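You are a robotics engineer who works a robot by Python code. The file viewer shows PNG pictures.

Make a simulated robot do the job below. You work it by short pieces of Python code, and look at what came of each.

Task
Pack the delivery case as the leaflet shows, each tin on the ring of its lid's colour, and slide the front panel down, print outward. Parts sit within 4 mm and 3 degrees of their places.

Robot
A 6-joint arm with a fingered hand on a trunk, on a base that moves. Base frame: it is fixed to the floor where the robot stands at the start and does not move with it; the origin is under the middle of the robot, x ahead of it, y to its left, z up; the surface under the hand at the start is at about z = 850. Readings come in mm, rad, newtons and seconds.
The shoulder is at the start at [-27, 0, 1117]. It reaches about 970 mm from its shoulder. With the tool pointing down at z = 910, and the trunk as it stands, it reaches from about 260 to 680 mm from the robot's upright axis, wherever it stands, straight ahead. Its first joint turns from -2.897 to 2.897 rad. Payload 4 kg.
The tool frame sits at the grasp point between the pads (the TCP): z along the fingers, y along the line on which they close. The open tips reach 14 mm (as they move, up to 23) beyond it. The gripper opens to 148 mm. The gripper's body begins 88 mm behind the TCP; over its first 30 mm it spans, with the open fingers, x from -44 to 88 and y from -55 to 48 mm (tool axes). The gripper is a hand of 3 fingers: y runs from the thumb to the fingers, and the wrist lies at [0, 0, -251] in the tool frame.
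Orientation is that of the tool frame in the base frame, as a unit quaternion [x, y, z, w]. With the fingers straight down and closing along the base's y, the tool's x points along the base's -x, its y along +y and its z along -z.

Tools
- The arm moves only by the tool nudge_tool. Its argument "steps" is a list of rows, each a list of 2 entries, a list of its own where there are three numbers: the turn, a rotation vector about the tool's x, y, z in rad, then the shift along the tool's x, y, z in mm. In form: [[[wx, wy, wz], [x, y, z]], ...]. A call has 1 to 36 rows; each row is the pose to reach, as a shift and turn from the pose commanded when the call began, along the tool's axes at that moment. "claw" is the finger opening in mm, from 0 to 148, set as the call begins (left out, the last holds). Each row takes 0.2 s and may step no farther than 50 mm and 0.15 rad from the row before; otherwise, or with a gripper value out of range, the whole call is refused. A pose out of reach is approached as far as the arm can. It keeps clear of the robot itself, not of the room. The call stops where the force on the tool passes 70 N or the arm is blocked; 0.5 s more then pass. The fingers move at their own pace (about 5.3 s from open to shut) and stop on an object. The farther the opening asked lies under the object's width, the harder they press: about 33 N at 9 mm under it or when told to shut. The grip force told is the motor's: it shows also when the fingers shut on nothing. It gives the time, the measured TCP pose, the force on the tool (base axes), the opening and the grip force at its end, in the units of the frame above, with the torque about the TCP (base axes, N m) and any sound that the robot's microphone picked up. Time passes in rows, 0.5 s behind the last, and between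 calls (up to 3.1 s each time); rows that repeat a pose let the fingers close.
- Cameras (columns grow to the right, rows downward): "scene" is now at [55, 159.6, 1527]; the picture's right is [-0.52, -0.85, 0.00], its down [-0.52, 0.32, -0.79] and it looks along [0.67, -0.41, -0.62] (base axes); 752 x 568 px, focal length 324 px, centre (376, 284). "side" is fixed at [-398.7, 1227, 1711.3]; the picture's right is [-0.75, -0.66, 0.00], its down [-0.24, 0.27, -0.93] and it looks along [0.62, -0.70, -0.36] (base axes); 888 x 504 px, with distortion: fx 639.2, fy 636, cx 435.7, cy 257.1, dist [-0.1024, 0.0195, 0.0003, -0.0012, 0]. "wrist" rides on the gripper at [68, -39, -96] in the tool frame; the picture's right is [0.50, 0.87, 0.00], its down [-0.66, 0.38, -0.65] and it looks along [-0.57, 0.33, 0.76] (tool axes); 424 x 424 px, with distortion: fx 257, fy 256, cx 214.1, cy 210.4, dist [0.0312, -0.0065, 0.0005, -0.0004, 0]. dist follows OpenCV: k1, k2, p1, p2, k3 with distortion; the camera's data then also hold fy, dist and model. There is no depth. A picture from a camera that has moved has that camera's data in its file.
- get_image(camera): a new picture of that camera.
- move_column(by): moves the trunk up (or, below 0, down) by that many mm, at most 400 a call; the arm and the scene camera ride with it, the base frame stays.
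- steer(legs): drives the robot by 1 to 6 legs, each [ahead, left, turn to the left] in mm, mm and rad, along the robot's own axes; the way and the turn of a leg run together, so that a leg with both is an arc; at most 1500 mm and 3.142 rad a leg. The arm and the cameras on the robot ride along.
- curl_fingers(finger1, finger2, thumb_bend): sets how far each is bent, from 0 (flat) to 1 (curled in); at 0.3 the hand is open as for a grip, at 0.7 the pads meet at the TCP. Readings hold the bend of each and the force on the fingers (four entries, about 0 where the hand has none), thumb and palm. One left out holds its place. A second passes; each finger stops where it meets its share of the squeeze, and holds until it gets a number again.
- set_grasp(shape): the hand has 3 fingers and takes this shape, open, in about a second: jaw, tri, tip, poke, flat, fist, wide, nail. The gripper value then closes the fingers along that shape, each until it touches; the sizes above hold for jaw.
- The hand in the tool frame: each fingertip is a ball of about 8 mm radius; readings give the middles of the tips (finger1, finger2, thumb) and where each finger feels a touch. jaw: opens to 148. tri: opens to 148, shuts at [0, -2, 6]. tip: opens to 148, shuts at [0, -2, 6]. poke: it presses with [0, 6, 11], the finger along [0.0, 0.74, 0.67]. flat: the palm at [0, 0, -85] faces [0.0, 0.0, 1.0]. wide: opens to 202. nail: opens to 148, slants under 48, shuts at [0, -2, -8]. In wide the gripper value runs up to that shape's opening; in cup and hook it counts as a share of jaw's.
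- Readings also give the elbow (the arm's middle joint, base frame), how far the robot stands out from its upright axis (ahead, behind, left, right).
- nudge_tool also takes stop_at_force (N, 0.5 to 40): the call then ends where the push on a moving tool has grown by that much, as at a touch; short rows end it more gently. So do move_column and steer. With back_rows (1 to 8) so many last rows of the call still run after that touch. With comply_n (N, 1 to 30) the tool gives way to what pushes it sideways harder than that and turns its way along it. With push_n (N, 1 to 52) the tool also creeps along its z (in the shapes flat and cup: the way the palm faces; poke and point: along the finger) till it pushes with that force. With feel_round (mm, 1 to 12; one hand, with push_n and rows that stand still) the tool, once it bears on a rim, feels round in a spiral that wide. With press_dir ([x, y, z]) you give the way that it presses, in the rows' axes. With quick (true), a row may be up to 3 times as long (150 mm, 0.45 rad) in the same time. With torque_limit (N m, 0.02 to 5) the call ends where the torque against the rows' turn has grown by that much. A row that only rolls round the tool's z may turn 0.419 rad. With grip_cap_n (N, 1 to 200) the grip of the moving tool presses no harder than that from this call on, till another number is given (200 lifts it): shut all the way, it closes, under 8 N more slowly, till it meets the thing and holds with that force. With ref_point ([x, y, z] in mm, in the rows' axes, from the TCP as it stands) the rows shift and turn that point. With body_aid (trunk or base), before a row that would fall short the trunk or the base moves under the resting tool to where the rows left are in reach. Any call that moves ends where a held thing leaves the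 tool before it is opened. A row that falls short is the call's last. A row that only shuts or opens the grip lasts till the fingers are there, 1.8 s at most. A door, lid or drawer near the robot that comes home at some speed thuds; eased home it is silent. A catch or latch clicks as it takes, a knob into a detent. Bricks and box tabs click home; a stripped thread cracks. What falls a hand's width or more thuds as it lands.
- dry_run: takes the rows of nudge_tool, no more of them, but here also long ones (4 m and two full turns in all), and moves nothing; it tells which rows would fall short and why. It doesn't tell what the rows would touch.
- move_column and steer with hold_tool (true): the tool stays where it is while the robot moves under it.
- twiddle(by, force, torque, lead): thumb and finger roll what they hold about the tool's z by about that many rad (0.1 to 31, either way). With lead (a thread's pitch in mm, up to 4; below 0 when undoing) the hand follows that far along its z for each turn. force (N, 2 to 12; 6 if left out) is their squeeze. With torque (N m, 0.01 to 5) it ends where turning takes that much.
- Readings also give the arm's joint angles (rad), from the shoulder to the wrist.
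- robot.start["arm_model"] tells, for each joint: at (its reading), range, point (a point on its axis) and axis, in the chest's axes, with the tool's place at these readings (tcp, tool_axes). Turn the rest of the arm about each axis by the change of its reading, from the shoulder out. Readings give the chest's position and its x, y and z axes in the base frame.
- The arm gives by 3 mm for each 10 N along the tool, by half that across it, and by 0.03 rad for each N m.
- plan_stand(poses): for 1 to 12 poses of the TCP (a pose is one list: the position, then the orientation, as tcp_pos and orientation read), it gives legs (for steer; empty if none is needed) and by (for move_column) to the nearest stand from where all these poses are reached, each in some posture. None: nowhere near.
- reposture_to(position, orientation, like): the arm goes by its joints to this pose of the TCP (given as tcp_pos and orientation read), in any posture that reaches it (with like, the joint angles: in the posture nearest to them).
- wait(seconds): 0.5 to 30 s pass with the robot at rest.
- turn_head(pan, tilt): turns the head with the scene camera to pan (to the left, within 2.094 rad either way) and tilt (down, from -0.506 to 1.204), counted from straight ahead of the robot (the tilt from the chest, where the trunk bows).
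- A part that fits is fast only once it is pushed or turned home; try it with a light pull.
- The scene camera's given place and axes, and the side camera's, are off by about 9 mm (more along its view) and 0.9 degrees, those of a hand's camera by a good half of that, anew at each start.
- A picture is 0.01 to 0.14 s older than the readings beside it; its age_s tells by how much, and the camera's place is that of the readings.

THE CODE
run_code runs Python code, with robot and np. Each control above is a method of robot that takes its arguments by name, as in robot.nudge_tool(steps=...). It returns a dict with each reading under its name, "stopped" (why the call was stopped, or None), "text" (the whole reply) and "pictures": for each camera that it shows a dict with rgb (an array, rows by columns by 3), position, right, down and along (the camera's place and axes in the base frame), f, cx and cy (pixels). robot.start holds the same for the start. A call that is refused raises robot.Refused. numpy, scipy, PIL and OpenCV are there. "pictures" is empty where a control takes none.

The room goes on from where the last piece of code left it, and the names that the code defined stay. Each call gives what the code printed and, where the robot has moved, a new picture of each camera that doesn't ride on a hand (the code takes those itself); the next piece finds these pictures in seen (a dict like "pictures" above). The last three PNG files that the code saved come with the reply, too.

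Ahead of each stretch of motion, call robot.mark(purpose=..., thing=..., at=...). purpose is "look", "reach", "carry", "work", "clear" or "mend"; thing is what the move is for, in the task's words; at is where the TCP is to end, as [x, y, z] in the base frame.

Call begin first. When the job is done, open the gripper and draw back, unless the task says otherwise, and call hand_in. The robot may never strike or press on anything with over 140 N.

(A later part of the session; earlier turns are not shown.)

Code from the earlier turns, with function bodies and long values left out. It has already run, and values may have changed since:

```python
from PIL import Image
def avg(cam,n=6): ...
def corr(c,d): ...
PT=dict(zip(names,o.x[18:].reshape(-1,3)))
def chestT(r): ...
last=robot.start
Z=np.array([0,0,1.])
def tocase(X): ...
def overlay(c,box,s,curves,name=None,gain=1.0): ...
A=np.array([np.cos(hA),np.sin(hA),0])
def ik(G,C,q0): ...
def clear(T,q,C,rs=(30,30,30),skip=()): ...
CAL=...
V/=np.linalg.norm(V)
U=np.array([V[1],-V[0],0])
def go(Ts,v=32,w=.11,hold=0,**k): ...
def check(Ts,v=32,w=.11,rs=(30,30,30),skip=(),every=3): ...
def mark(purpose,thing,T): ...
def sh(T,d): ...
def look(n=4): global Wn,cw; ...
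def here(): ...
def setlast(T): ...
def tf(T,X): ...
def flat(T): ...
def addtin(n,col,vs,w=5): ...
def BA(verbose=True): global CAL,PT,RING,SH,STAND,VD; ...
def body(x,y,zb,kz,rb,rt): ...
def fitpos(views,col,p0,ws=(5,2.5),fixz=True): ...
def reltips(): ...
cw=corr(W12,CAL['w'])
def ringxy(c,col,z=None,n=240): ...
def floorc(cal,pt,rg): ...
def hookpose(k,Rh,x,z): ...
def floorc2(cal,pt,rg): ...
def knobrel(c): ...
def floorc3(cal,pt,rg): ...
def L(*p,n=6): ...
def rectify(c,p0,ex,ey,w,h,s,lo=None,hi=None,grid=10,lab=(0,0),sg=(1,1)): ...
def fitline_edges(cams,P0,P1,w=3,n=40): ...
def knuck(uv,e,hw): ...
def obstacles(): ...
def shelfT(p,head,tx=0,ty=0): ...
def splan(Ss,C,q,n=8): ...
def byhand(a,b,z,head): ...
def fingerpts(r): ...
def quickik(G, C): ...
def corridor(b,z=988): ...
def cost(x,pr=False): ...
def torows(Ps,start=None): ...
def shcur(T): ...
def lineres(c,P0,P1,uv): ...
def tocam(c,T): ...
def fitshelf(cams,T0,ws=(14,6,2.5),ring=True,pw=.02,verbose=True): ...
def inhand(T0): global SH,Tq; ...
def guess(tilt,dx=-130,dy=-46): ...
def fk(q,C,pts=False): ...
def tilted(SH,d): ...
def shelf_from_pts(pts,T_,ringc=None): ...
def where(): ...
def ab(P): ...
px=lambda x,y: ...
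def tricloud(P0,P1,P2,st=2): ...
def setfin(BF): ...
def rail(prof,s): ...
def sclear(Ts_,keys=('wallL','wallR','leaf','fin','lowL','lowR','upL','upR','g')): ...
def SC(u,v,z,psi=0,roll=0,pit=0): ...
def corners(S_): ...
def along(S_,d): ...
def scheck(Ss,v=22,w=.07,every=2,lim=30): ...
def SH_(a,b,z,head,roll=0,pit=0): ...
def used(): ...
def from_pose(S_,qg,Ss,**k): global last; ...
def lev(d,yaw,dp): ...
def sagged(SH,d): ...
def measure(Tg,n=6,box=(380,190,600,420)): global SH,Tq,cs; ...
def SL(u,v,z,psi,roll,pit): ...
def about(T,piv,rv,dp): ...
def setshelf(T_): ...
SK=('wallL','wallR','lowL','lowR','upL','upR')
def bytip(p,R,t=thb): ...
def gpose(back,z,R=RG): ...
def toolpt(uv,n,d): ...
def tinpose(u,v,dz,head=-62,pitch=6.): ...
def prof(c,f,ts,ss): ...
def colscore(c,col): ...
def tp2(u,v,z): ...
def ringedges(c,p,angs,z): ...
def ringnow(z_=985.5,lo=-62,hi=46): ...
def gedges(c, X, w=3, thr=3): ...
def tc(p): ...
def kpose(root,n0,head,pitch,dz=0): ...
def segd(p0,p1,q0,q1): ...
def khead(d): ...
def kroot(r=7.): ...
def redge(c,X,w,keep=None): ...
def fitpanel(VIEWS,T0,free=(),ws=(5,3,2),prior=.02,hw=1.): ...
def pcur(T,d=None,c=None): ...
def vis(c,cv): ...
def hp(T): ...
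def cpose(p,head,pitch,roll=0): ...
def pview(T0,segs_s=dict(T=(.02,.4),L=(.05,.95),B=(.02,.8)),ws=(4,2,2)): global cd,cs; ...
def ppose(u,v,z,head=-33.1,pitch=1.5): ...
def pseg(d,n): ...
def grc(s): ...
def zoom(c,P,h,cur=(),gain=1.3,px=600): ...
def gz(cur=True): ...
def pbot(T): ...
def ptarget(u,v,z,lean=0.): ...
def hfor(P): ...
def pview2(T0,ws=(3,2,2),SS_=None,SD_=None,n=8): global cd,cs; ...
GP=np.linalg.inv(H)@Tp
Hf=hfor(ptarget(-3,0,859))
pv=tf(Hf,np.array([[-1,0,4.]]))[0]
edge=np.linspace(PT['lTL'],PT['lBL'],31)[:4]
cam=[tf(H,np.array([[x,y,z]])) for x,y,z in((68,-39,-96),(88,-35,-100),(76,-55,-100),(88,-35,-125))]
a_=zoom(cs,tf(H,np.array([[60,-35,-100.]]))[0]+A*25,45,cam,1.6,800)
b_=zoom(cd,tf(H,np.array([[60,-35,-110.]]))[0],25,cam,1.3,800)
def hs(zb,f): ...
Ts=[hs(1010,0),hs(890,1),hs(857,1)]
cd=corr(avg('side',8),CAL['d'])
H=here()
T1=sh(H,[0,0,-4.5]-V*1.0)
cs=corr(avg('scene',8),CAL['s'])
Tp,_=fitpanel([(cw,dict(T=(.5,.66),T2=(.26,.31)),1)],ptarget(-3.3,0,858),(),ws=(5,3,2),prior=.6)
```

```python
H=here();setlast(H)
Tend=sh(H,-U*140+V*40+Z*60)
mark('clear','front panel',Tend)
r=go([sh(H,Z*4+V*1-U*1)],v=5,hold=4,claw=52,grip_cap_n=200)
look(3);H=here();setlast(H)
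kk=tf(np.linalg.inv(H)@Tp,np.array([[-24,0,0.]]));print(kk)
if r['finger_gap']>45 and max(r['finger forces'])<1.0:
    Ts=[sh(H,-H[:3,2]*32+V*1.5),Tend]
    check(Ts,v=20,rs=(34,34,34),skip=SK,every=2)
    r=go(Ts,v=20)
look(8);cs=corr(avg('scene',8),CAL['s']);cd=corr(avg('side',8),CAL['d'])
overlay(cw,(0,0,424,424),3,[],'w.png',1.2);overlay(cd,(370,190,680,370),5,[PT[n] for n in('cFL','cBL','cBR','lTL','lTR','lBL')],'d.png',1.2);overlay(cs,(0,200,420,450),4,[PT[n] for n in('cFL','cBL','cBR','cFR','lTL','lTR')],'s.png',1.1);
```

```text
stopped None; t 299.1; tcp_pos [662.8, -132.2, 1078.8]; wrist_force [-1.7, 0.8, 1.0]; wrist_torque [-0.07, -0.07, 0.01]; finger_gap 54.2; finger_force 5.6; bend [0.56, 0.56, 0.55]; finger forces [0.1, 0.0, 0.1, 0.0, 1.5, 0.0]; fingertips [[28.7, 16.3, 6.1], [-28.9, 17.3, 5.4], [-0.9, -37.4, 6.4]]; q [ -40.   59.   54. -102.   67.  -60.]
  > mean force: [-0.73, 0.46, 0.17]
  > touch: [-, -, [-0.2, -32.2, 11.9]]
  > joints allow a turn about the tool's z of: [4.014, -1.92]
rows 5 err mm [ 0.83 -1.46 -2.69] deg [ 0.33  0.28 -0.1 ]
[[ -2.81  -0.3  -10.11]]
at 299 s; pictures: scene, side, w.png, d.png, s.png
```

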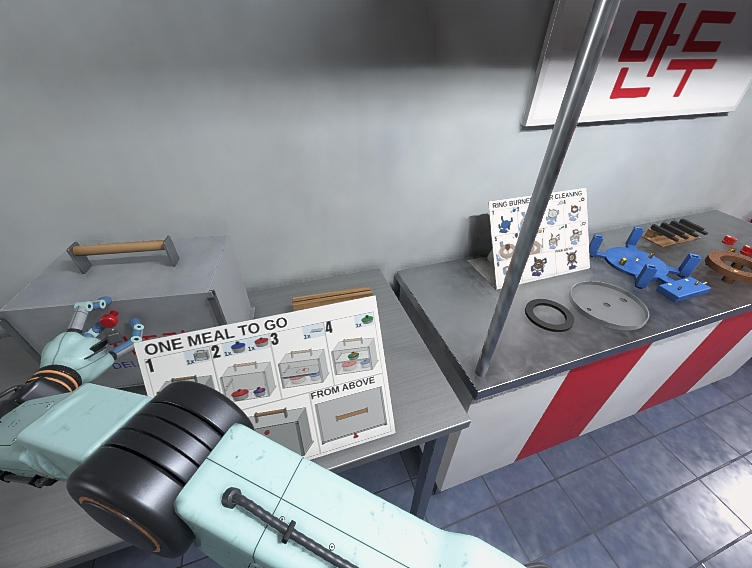

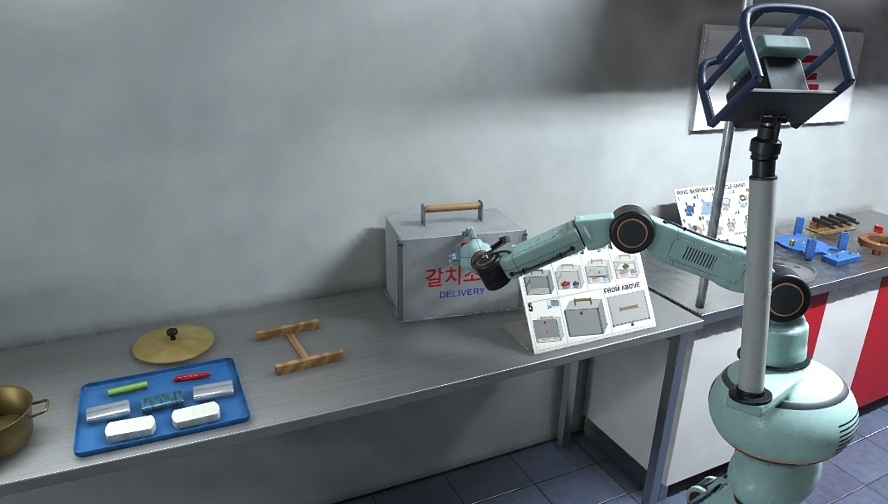

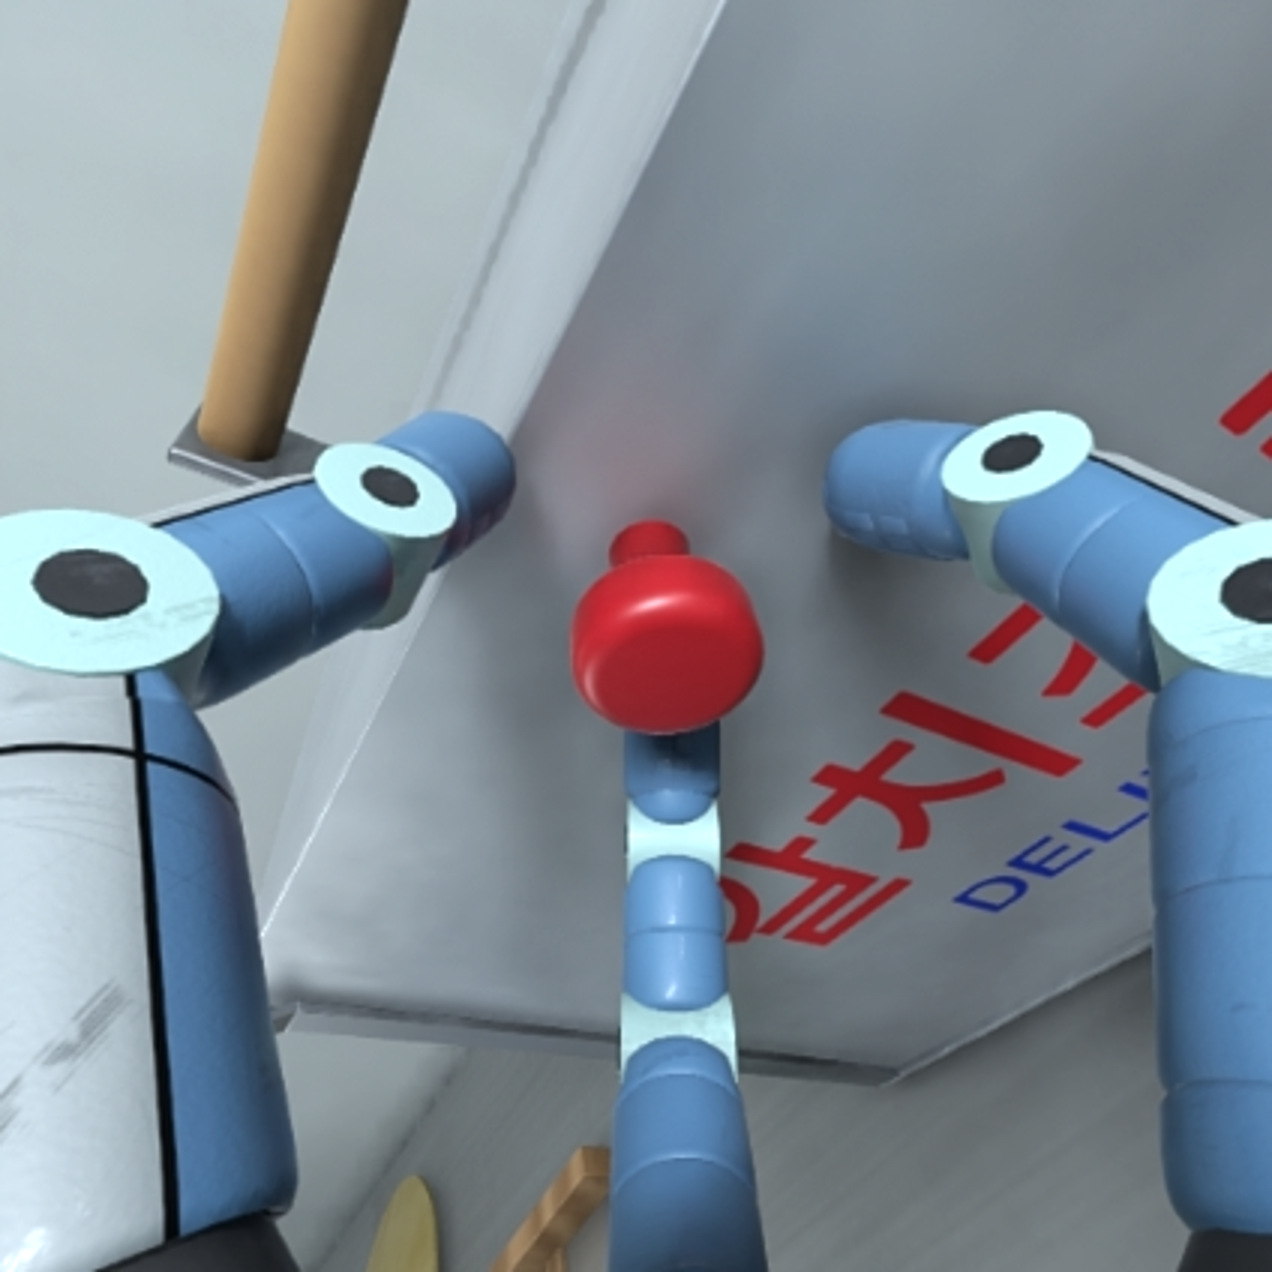

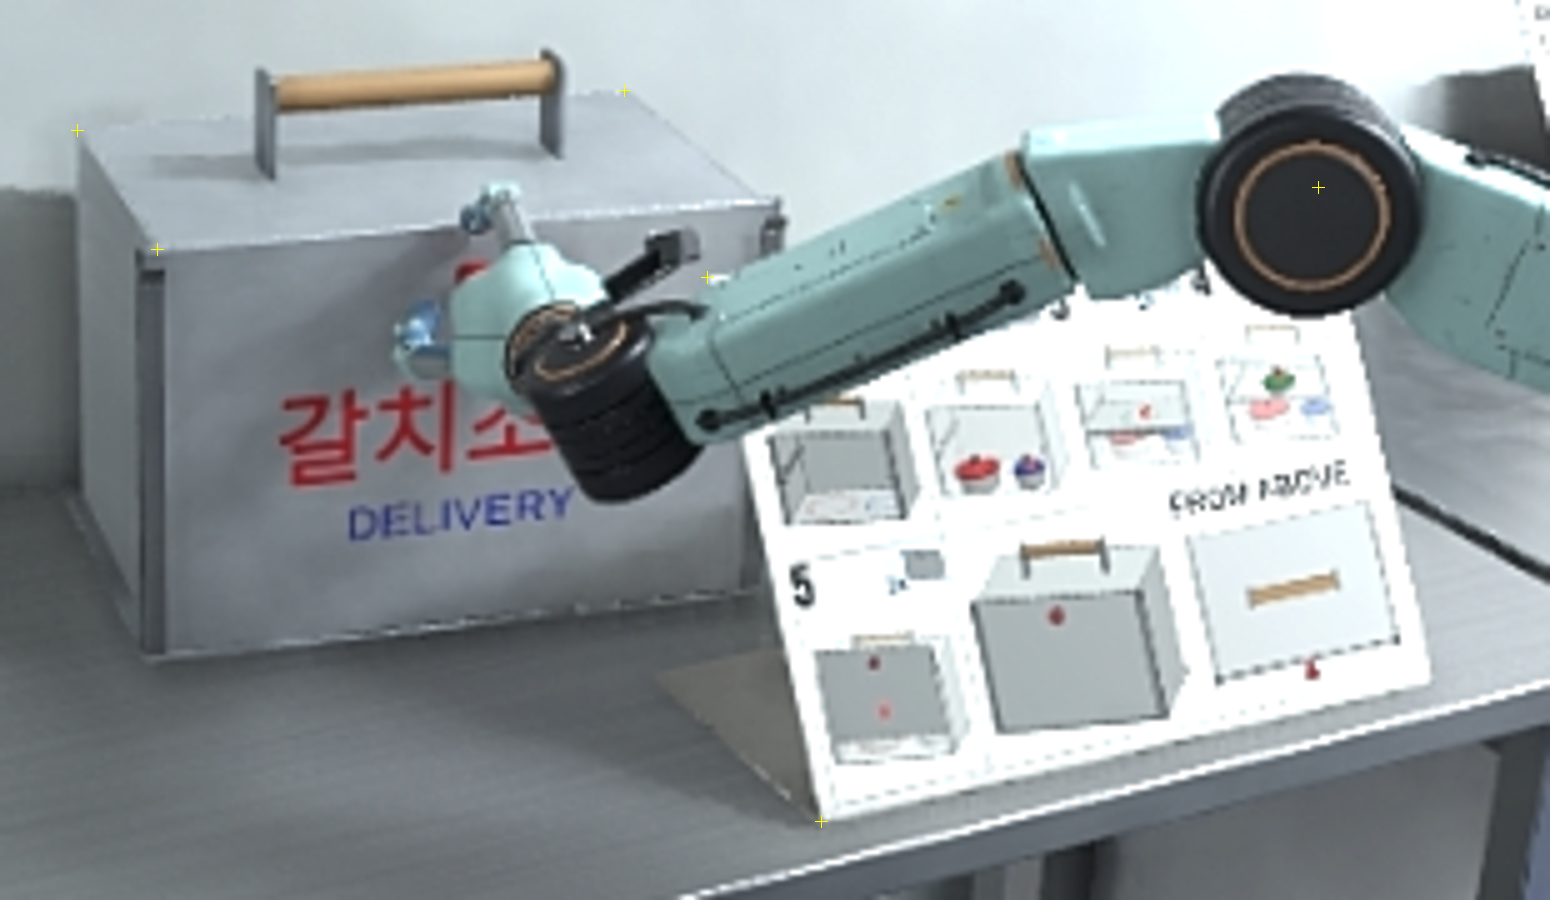

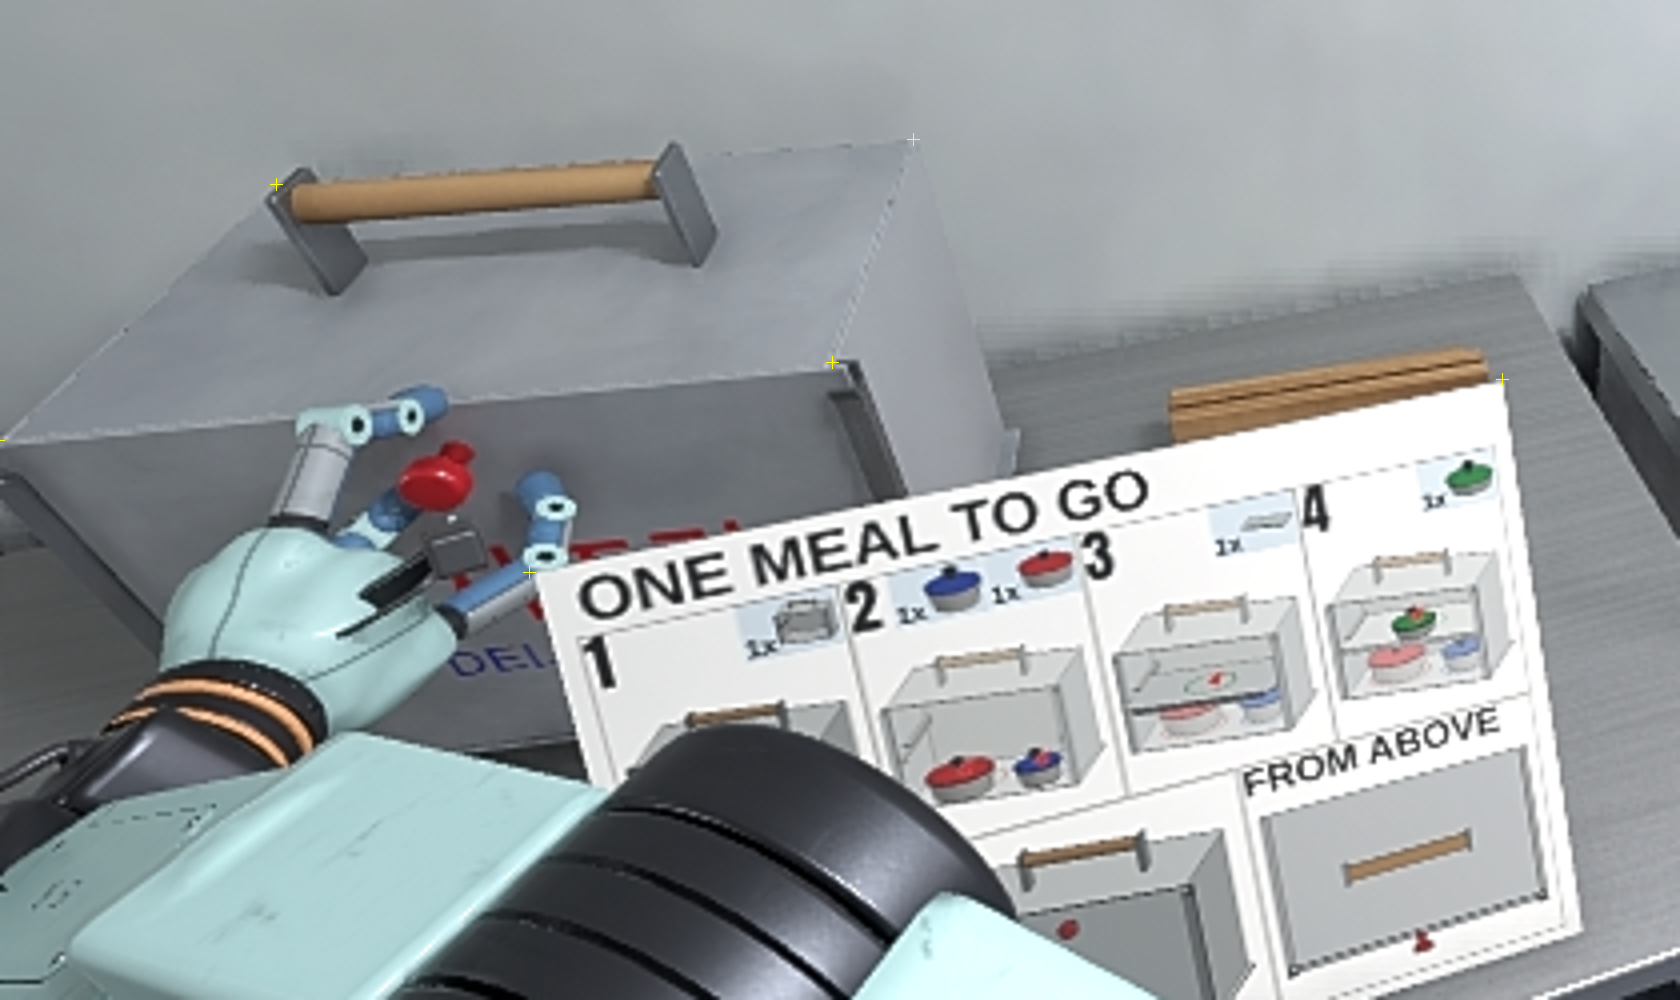

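```python
H=here();setlast(H)
Tend=sh(H,-U*150+V*40+Z*70)
mark('clear','front panel',Tend)
Ts=[sh(H,-H[:3,2]*32+V*2.5+Z*2),Tend]
check(Ts,v=22,rs=(34,34,34),skip=SK,every=2)
r=go(Ts,v=22)
look(8);cs=corr(avg('scene',8),CAL['s']);cd=corr(avg('side',8),CAL['d'])
Tf,_=fitpanel([(cw,dict(T=(.45,.7)),1),(cs,dict(T=(.1,.95)),1),(cd,dict(T=(.05,.4)),0)],ptarget(-3,0,858.5),(),ws=(4,2,2),prior=.6);print(pbot(Tf),tocase(Tf[:3,3]))
overlay(cw,(0,0,424,424),3,[],'w.png',1.2);overlay(cd,(60,170,720,460),2.6,[PT[n] for n in('cFL','cBL','cBR','lTL','lTR','lBL')],'d.png',1.2);overlay(cs,(0,200,420,450),4,[PT[n] for n in('cFL','cBL','cBR','cFR','lTL','lTR')],'s.png',1.1);
```

```text
1 [ -42.   57.   57. -102.   69.  -59.] err 0.0 min5 68 step 2  {'case': 11, 'leaf': 12}
2 [ -46.   55.   61. -101.   72.  -58.] err 0.0 min5 71 step 2  {'case': 42, 'leaf': 31}
3 [-49.  53.  63. -99.  76. -59.] err 0.0 min5 74 step 2  {'leaf': 53}
4 [-52.  52.  62. -97.  78. -62.] err 0.0 min5 77 step 2  {}
5 [-54.  51.  60. -96.  80. -64.] err 0.0 min5 79 step 1  {}
10 every row is in reach
fingertips at the last pose, as now bent (base frame): [[545.0, -42.0, 1131.0], [579.0, 5.0, 1130.0], [567.0, -22.0, 1184.0]]
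stopped None; t 301.6; tcp_pos [557.9, -15.5, 1147.7]; wrist_force [0.2, -0.5, 0.3]; wrist_torque [0.02, -0.03, 0.01]; finger_gap 52.2; finger_force 0.0; bend [0.56, 0.56, 0.56]; finger forces [0.0, 0.0, 0.1, 0.1, 0.0, 0.0]; fingertips [[29.4, 17.2, 5.8], [-28.9, 17.3, 5.4], [-0.2, -34.1, 6.1]]; q [-54.  52.  60. -96.  80. -64.]
  > joints allow a turn about the tool's z of: [4.014, -1.745]
rows 10 err mm [-1.52  1.24 -0.63] deg [ 0.1  -0.08 -0.02]
dx [-2.11 -0.21 -0.19 -0.13  2.29 -0.21] [('T', 10, 0.57), ('h', 79, 0.2), ('s', 20, 0.18), ('T', 51, 0.41), ('h', 39, 0.2), ('s', 10, 0.42), ('T', 21, 0.13)]
[ 672.71 -138.25 1079.24] yaw,lean,roll [-33.65   2.29  -0.13] {'w': np.float64(188.83), 'top': np.float64(29.7), 'bot': np.float64(-220.93), 'pr': np.float64(29.06), 'ks': np.float64(1.0)}
[[ -13.25  188.13  858.  ]
 [ -13.93   -0.7   858.44]
 [ -14.6  -189.53  858.88]] [[  -6.11   -0.21 1079.24]]
at 302 s; pictures: scene, side, w.png, d.png, s.png
```

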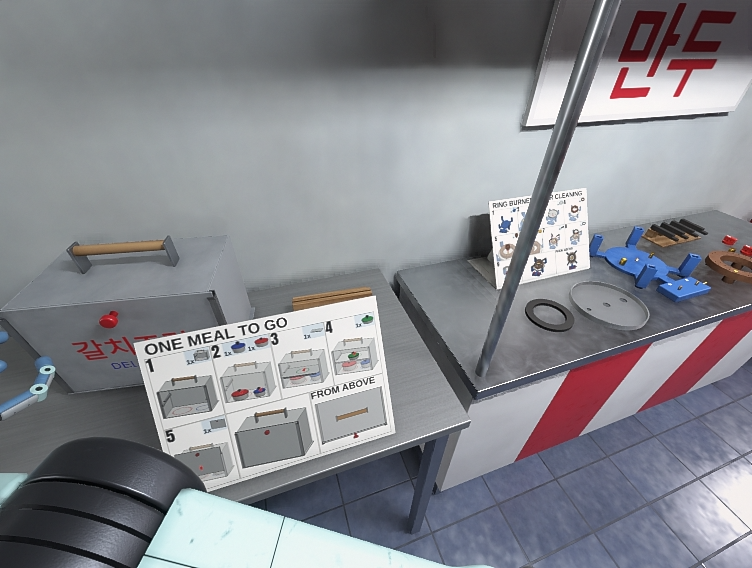

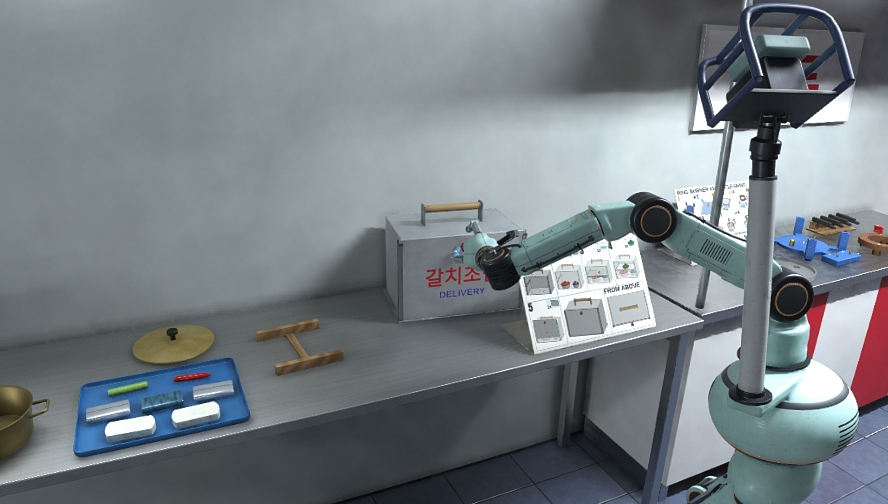

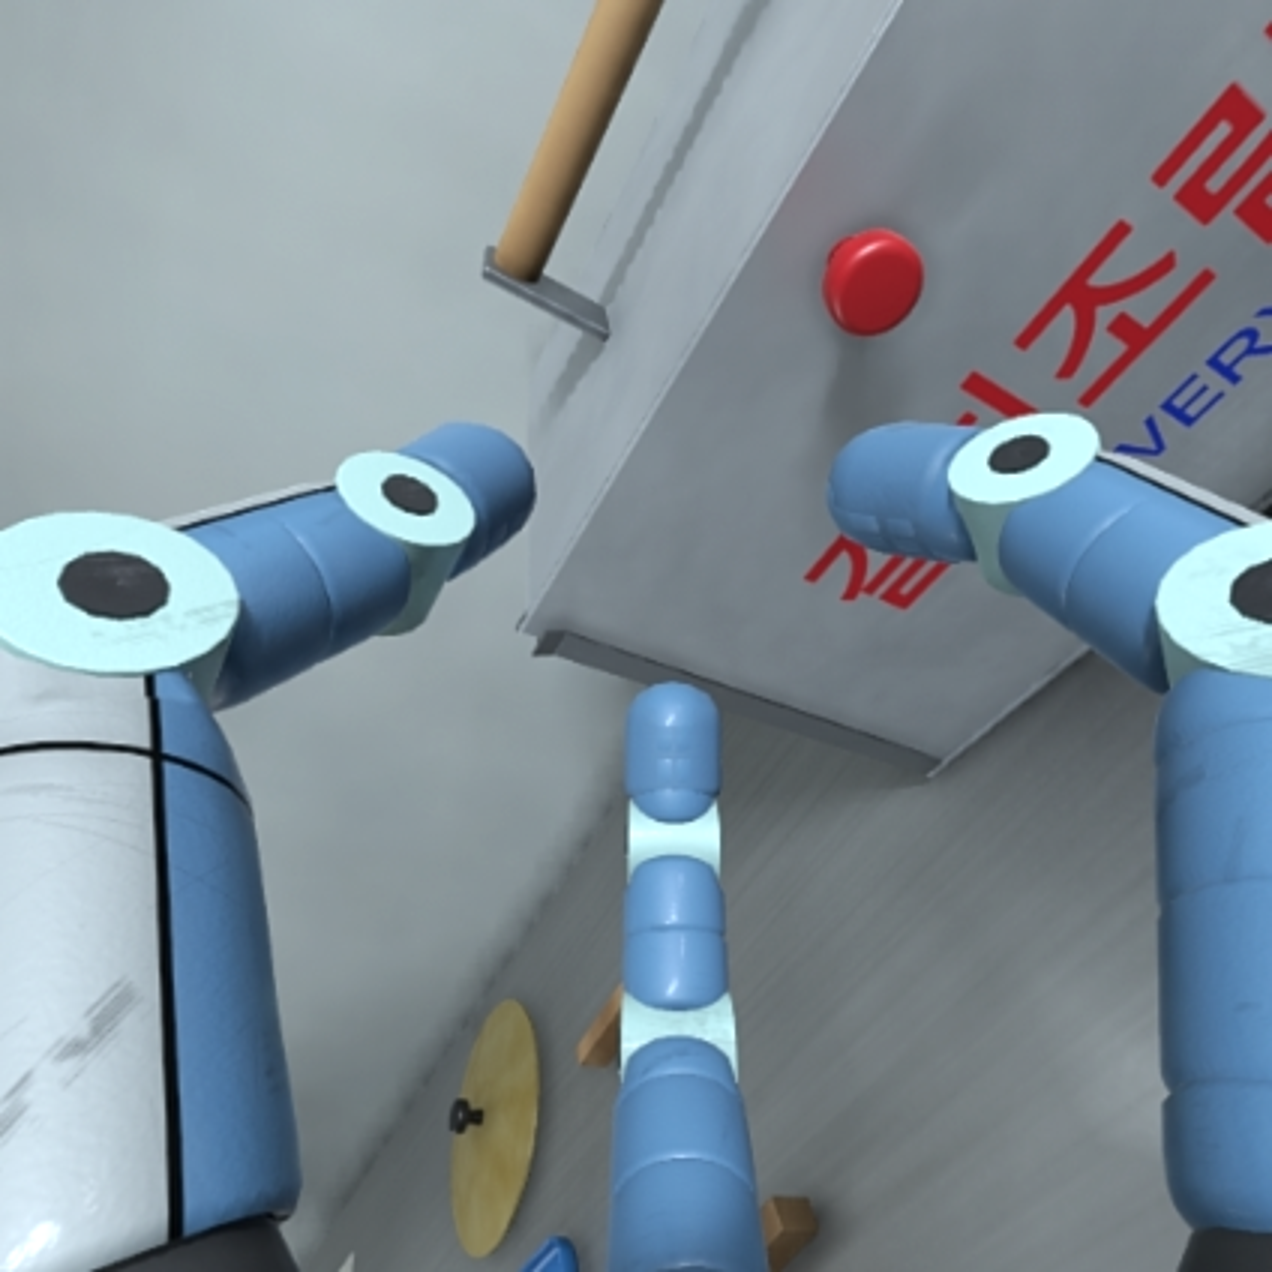

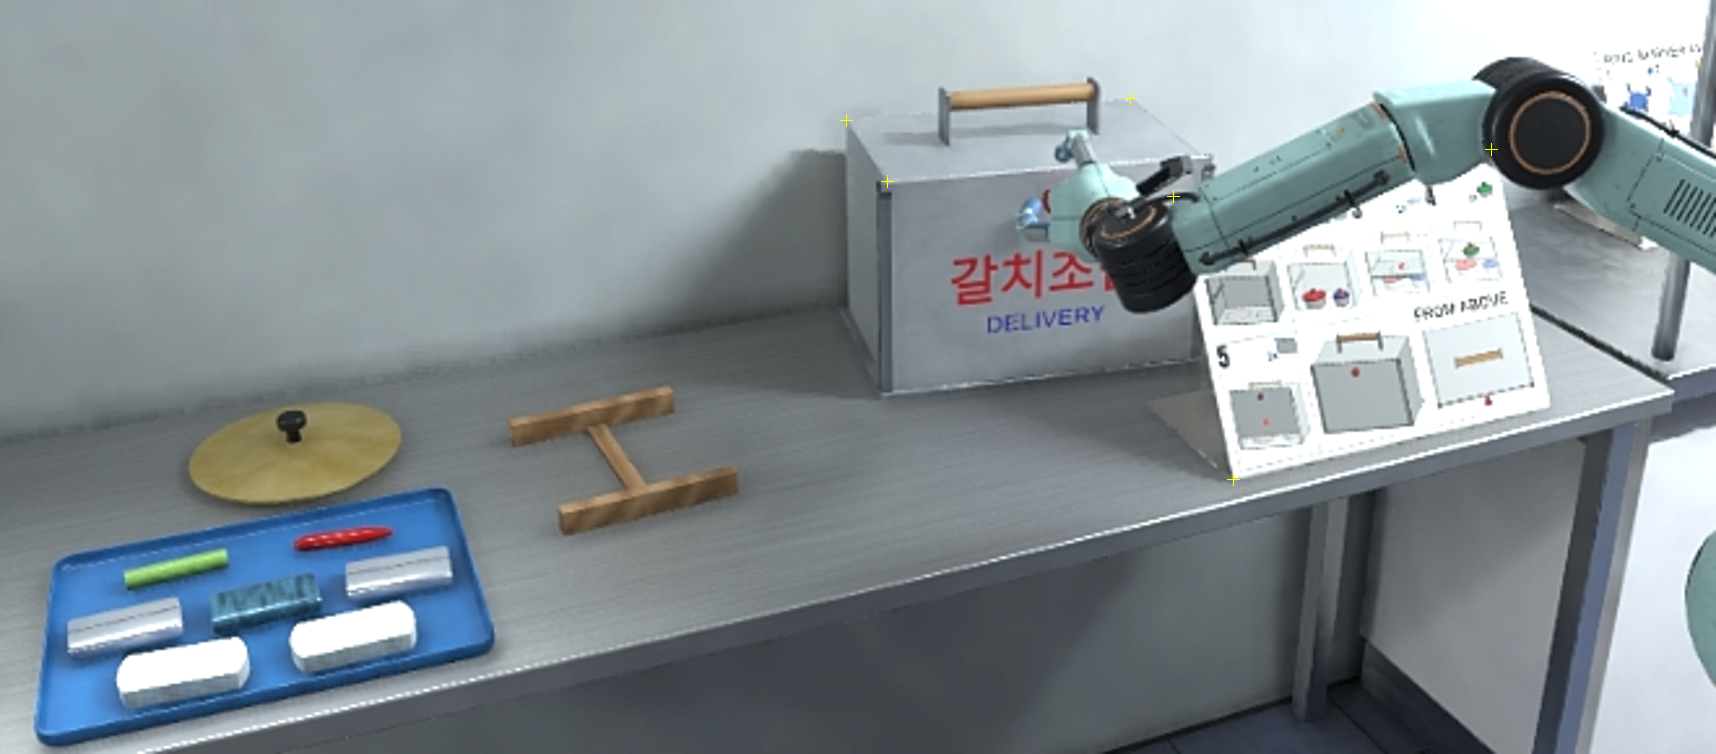

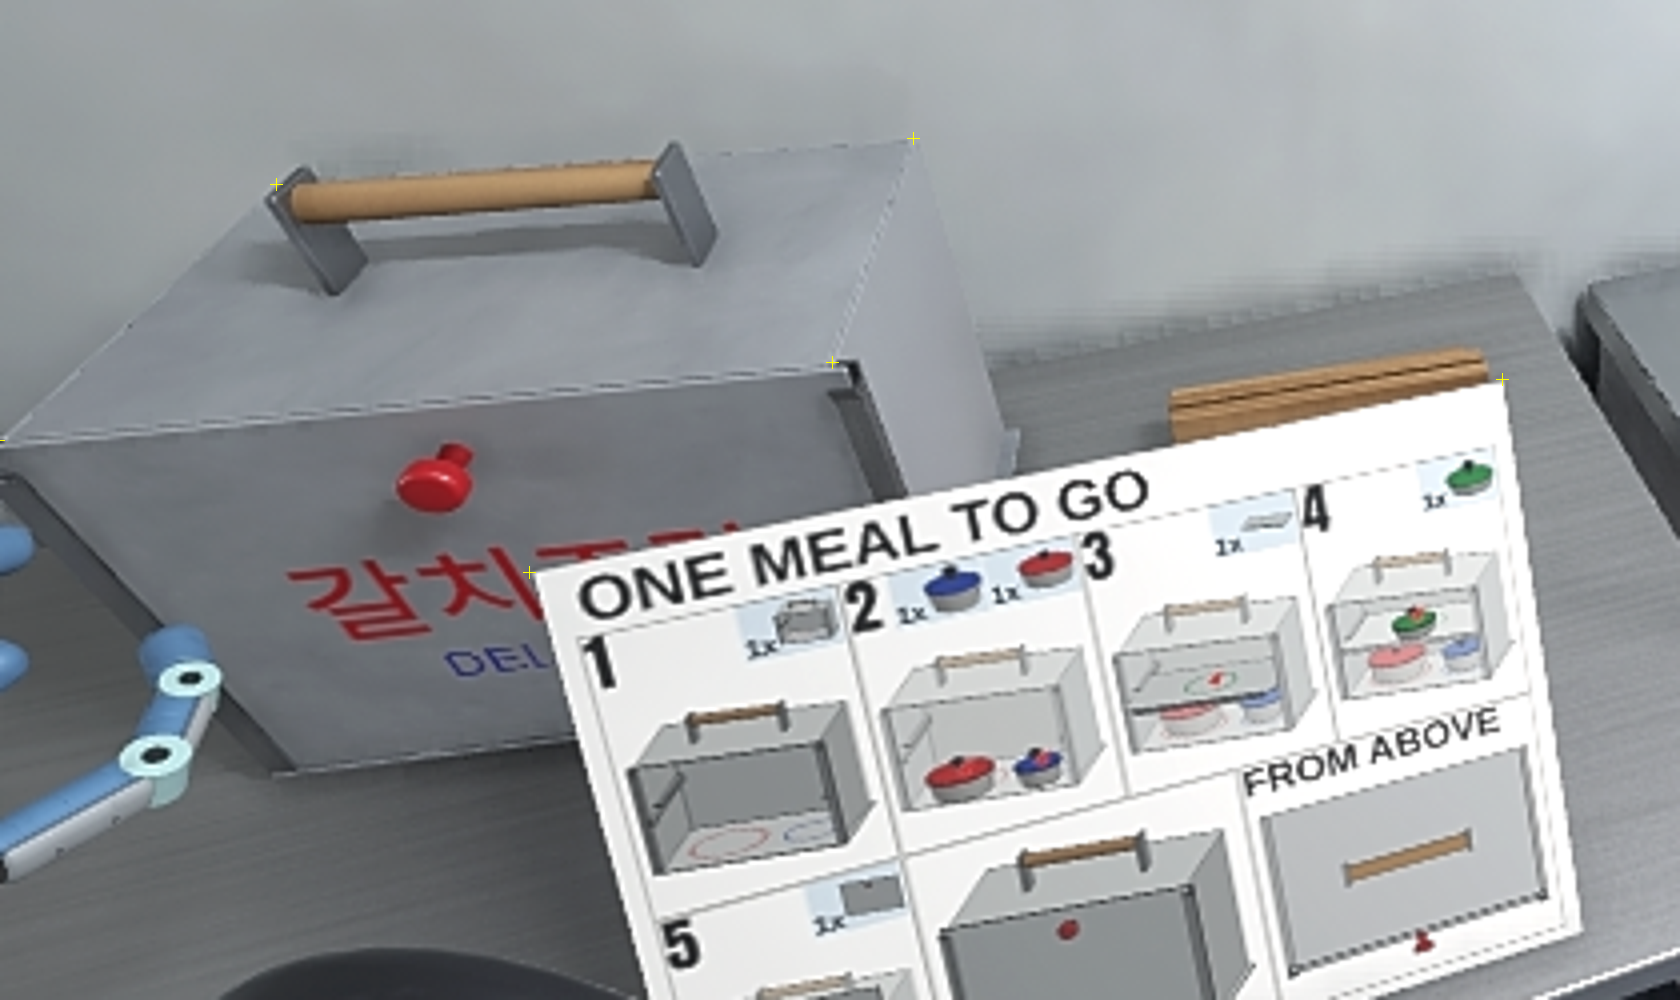

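Request:
hand_in()

```text
Handed in.
```

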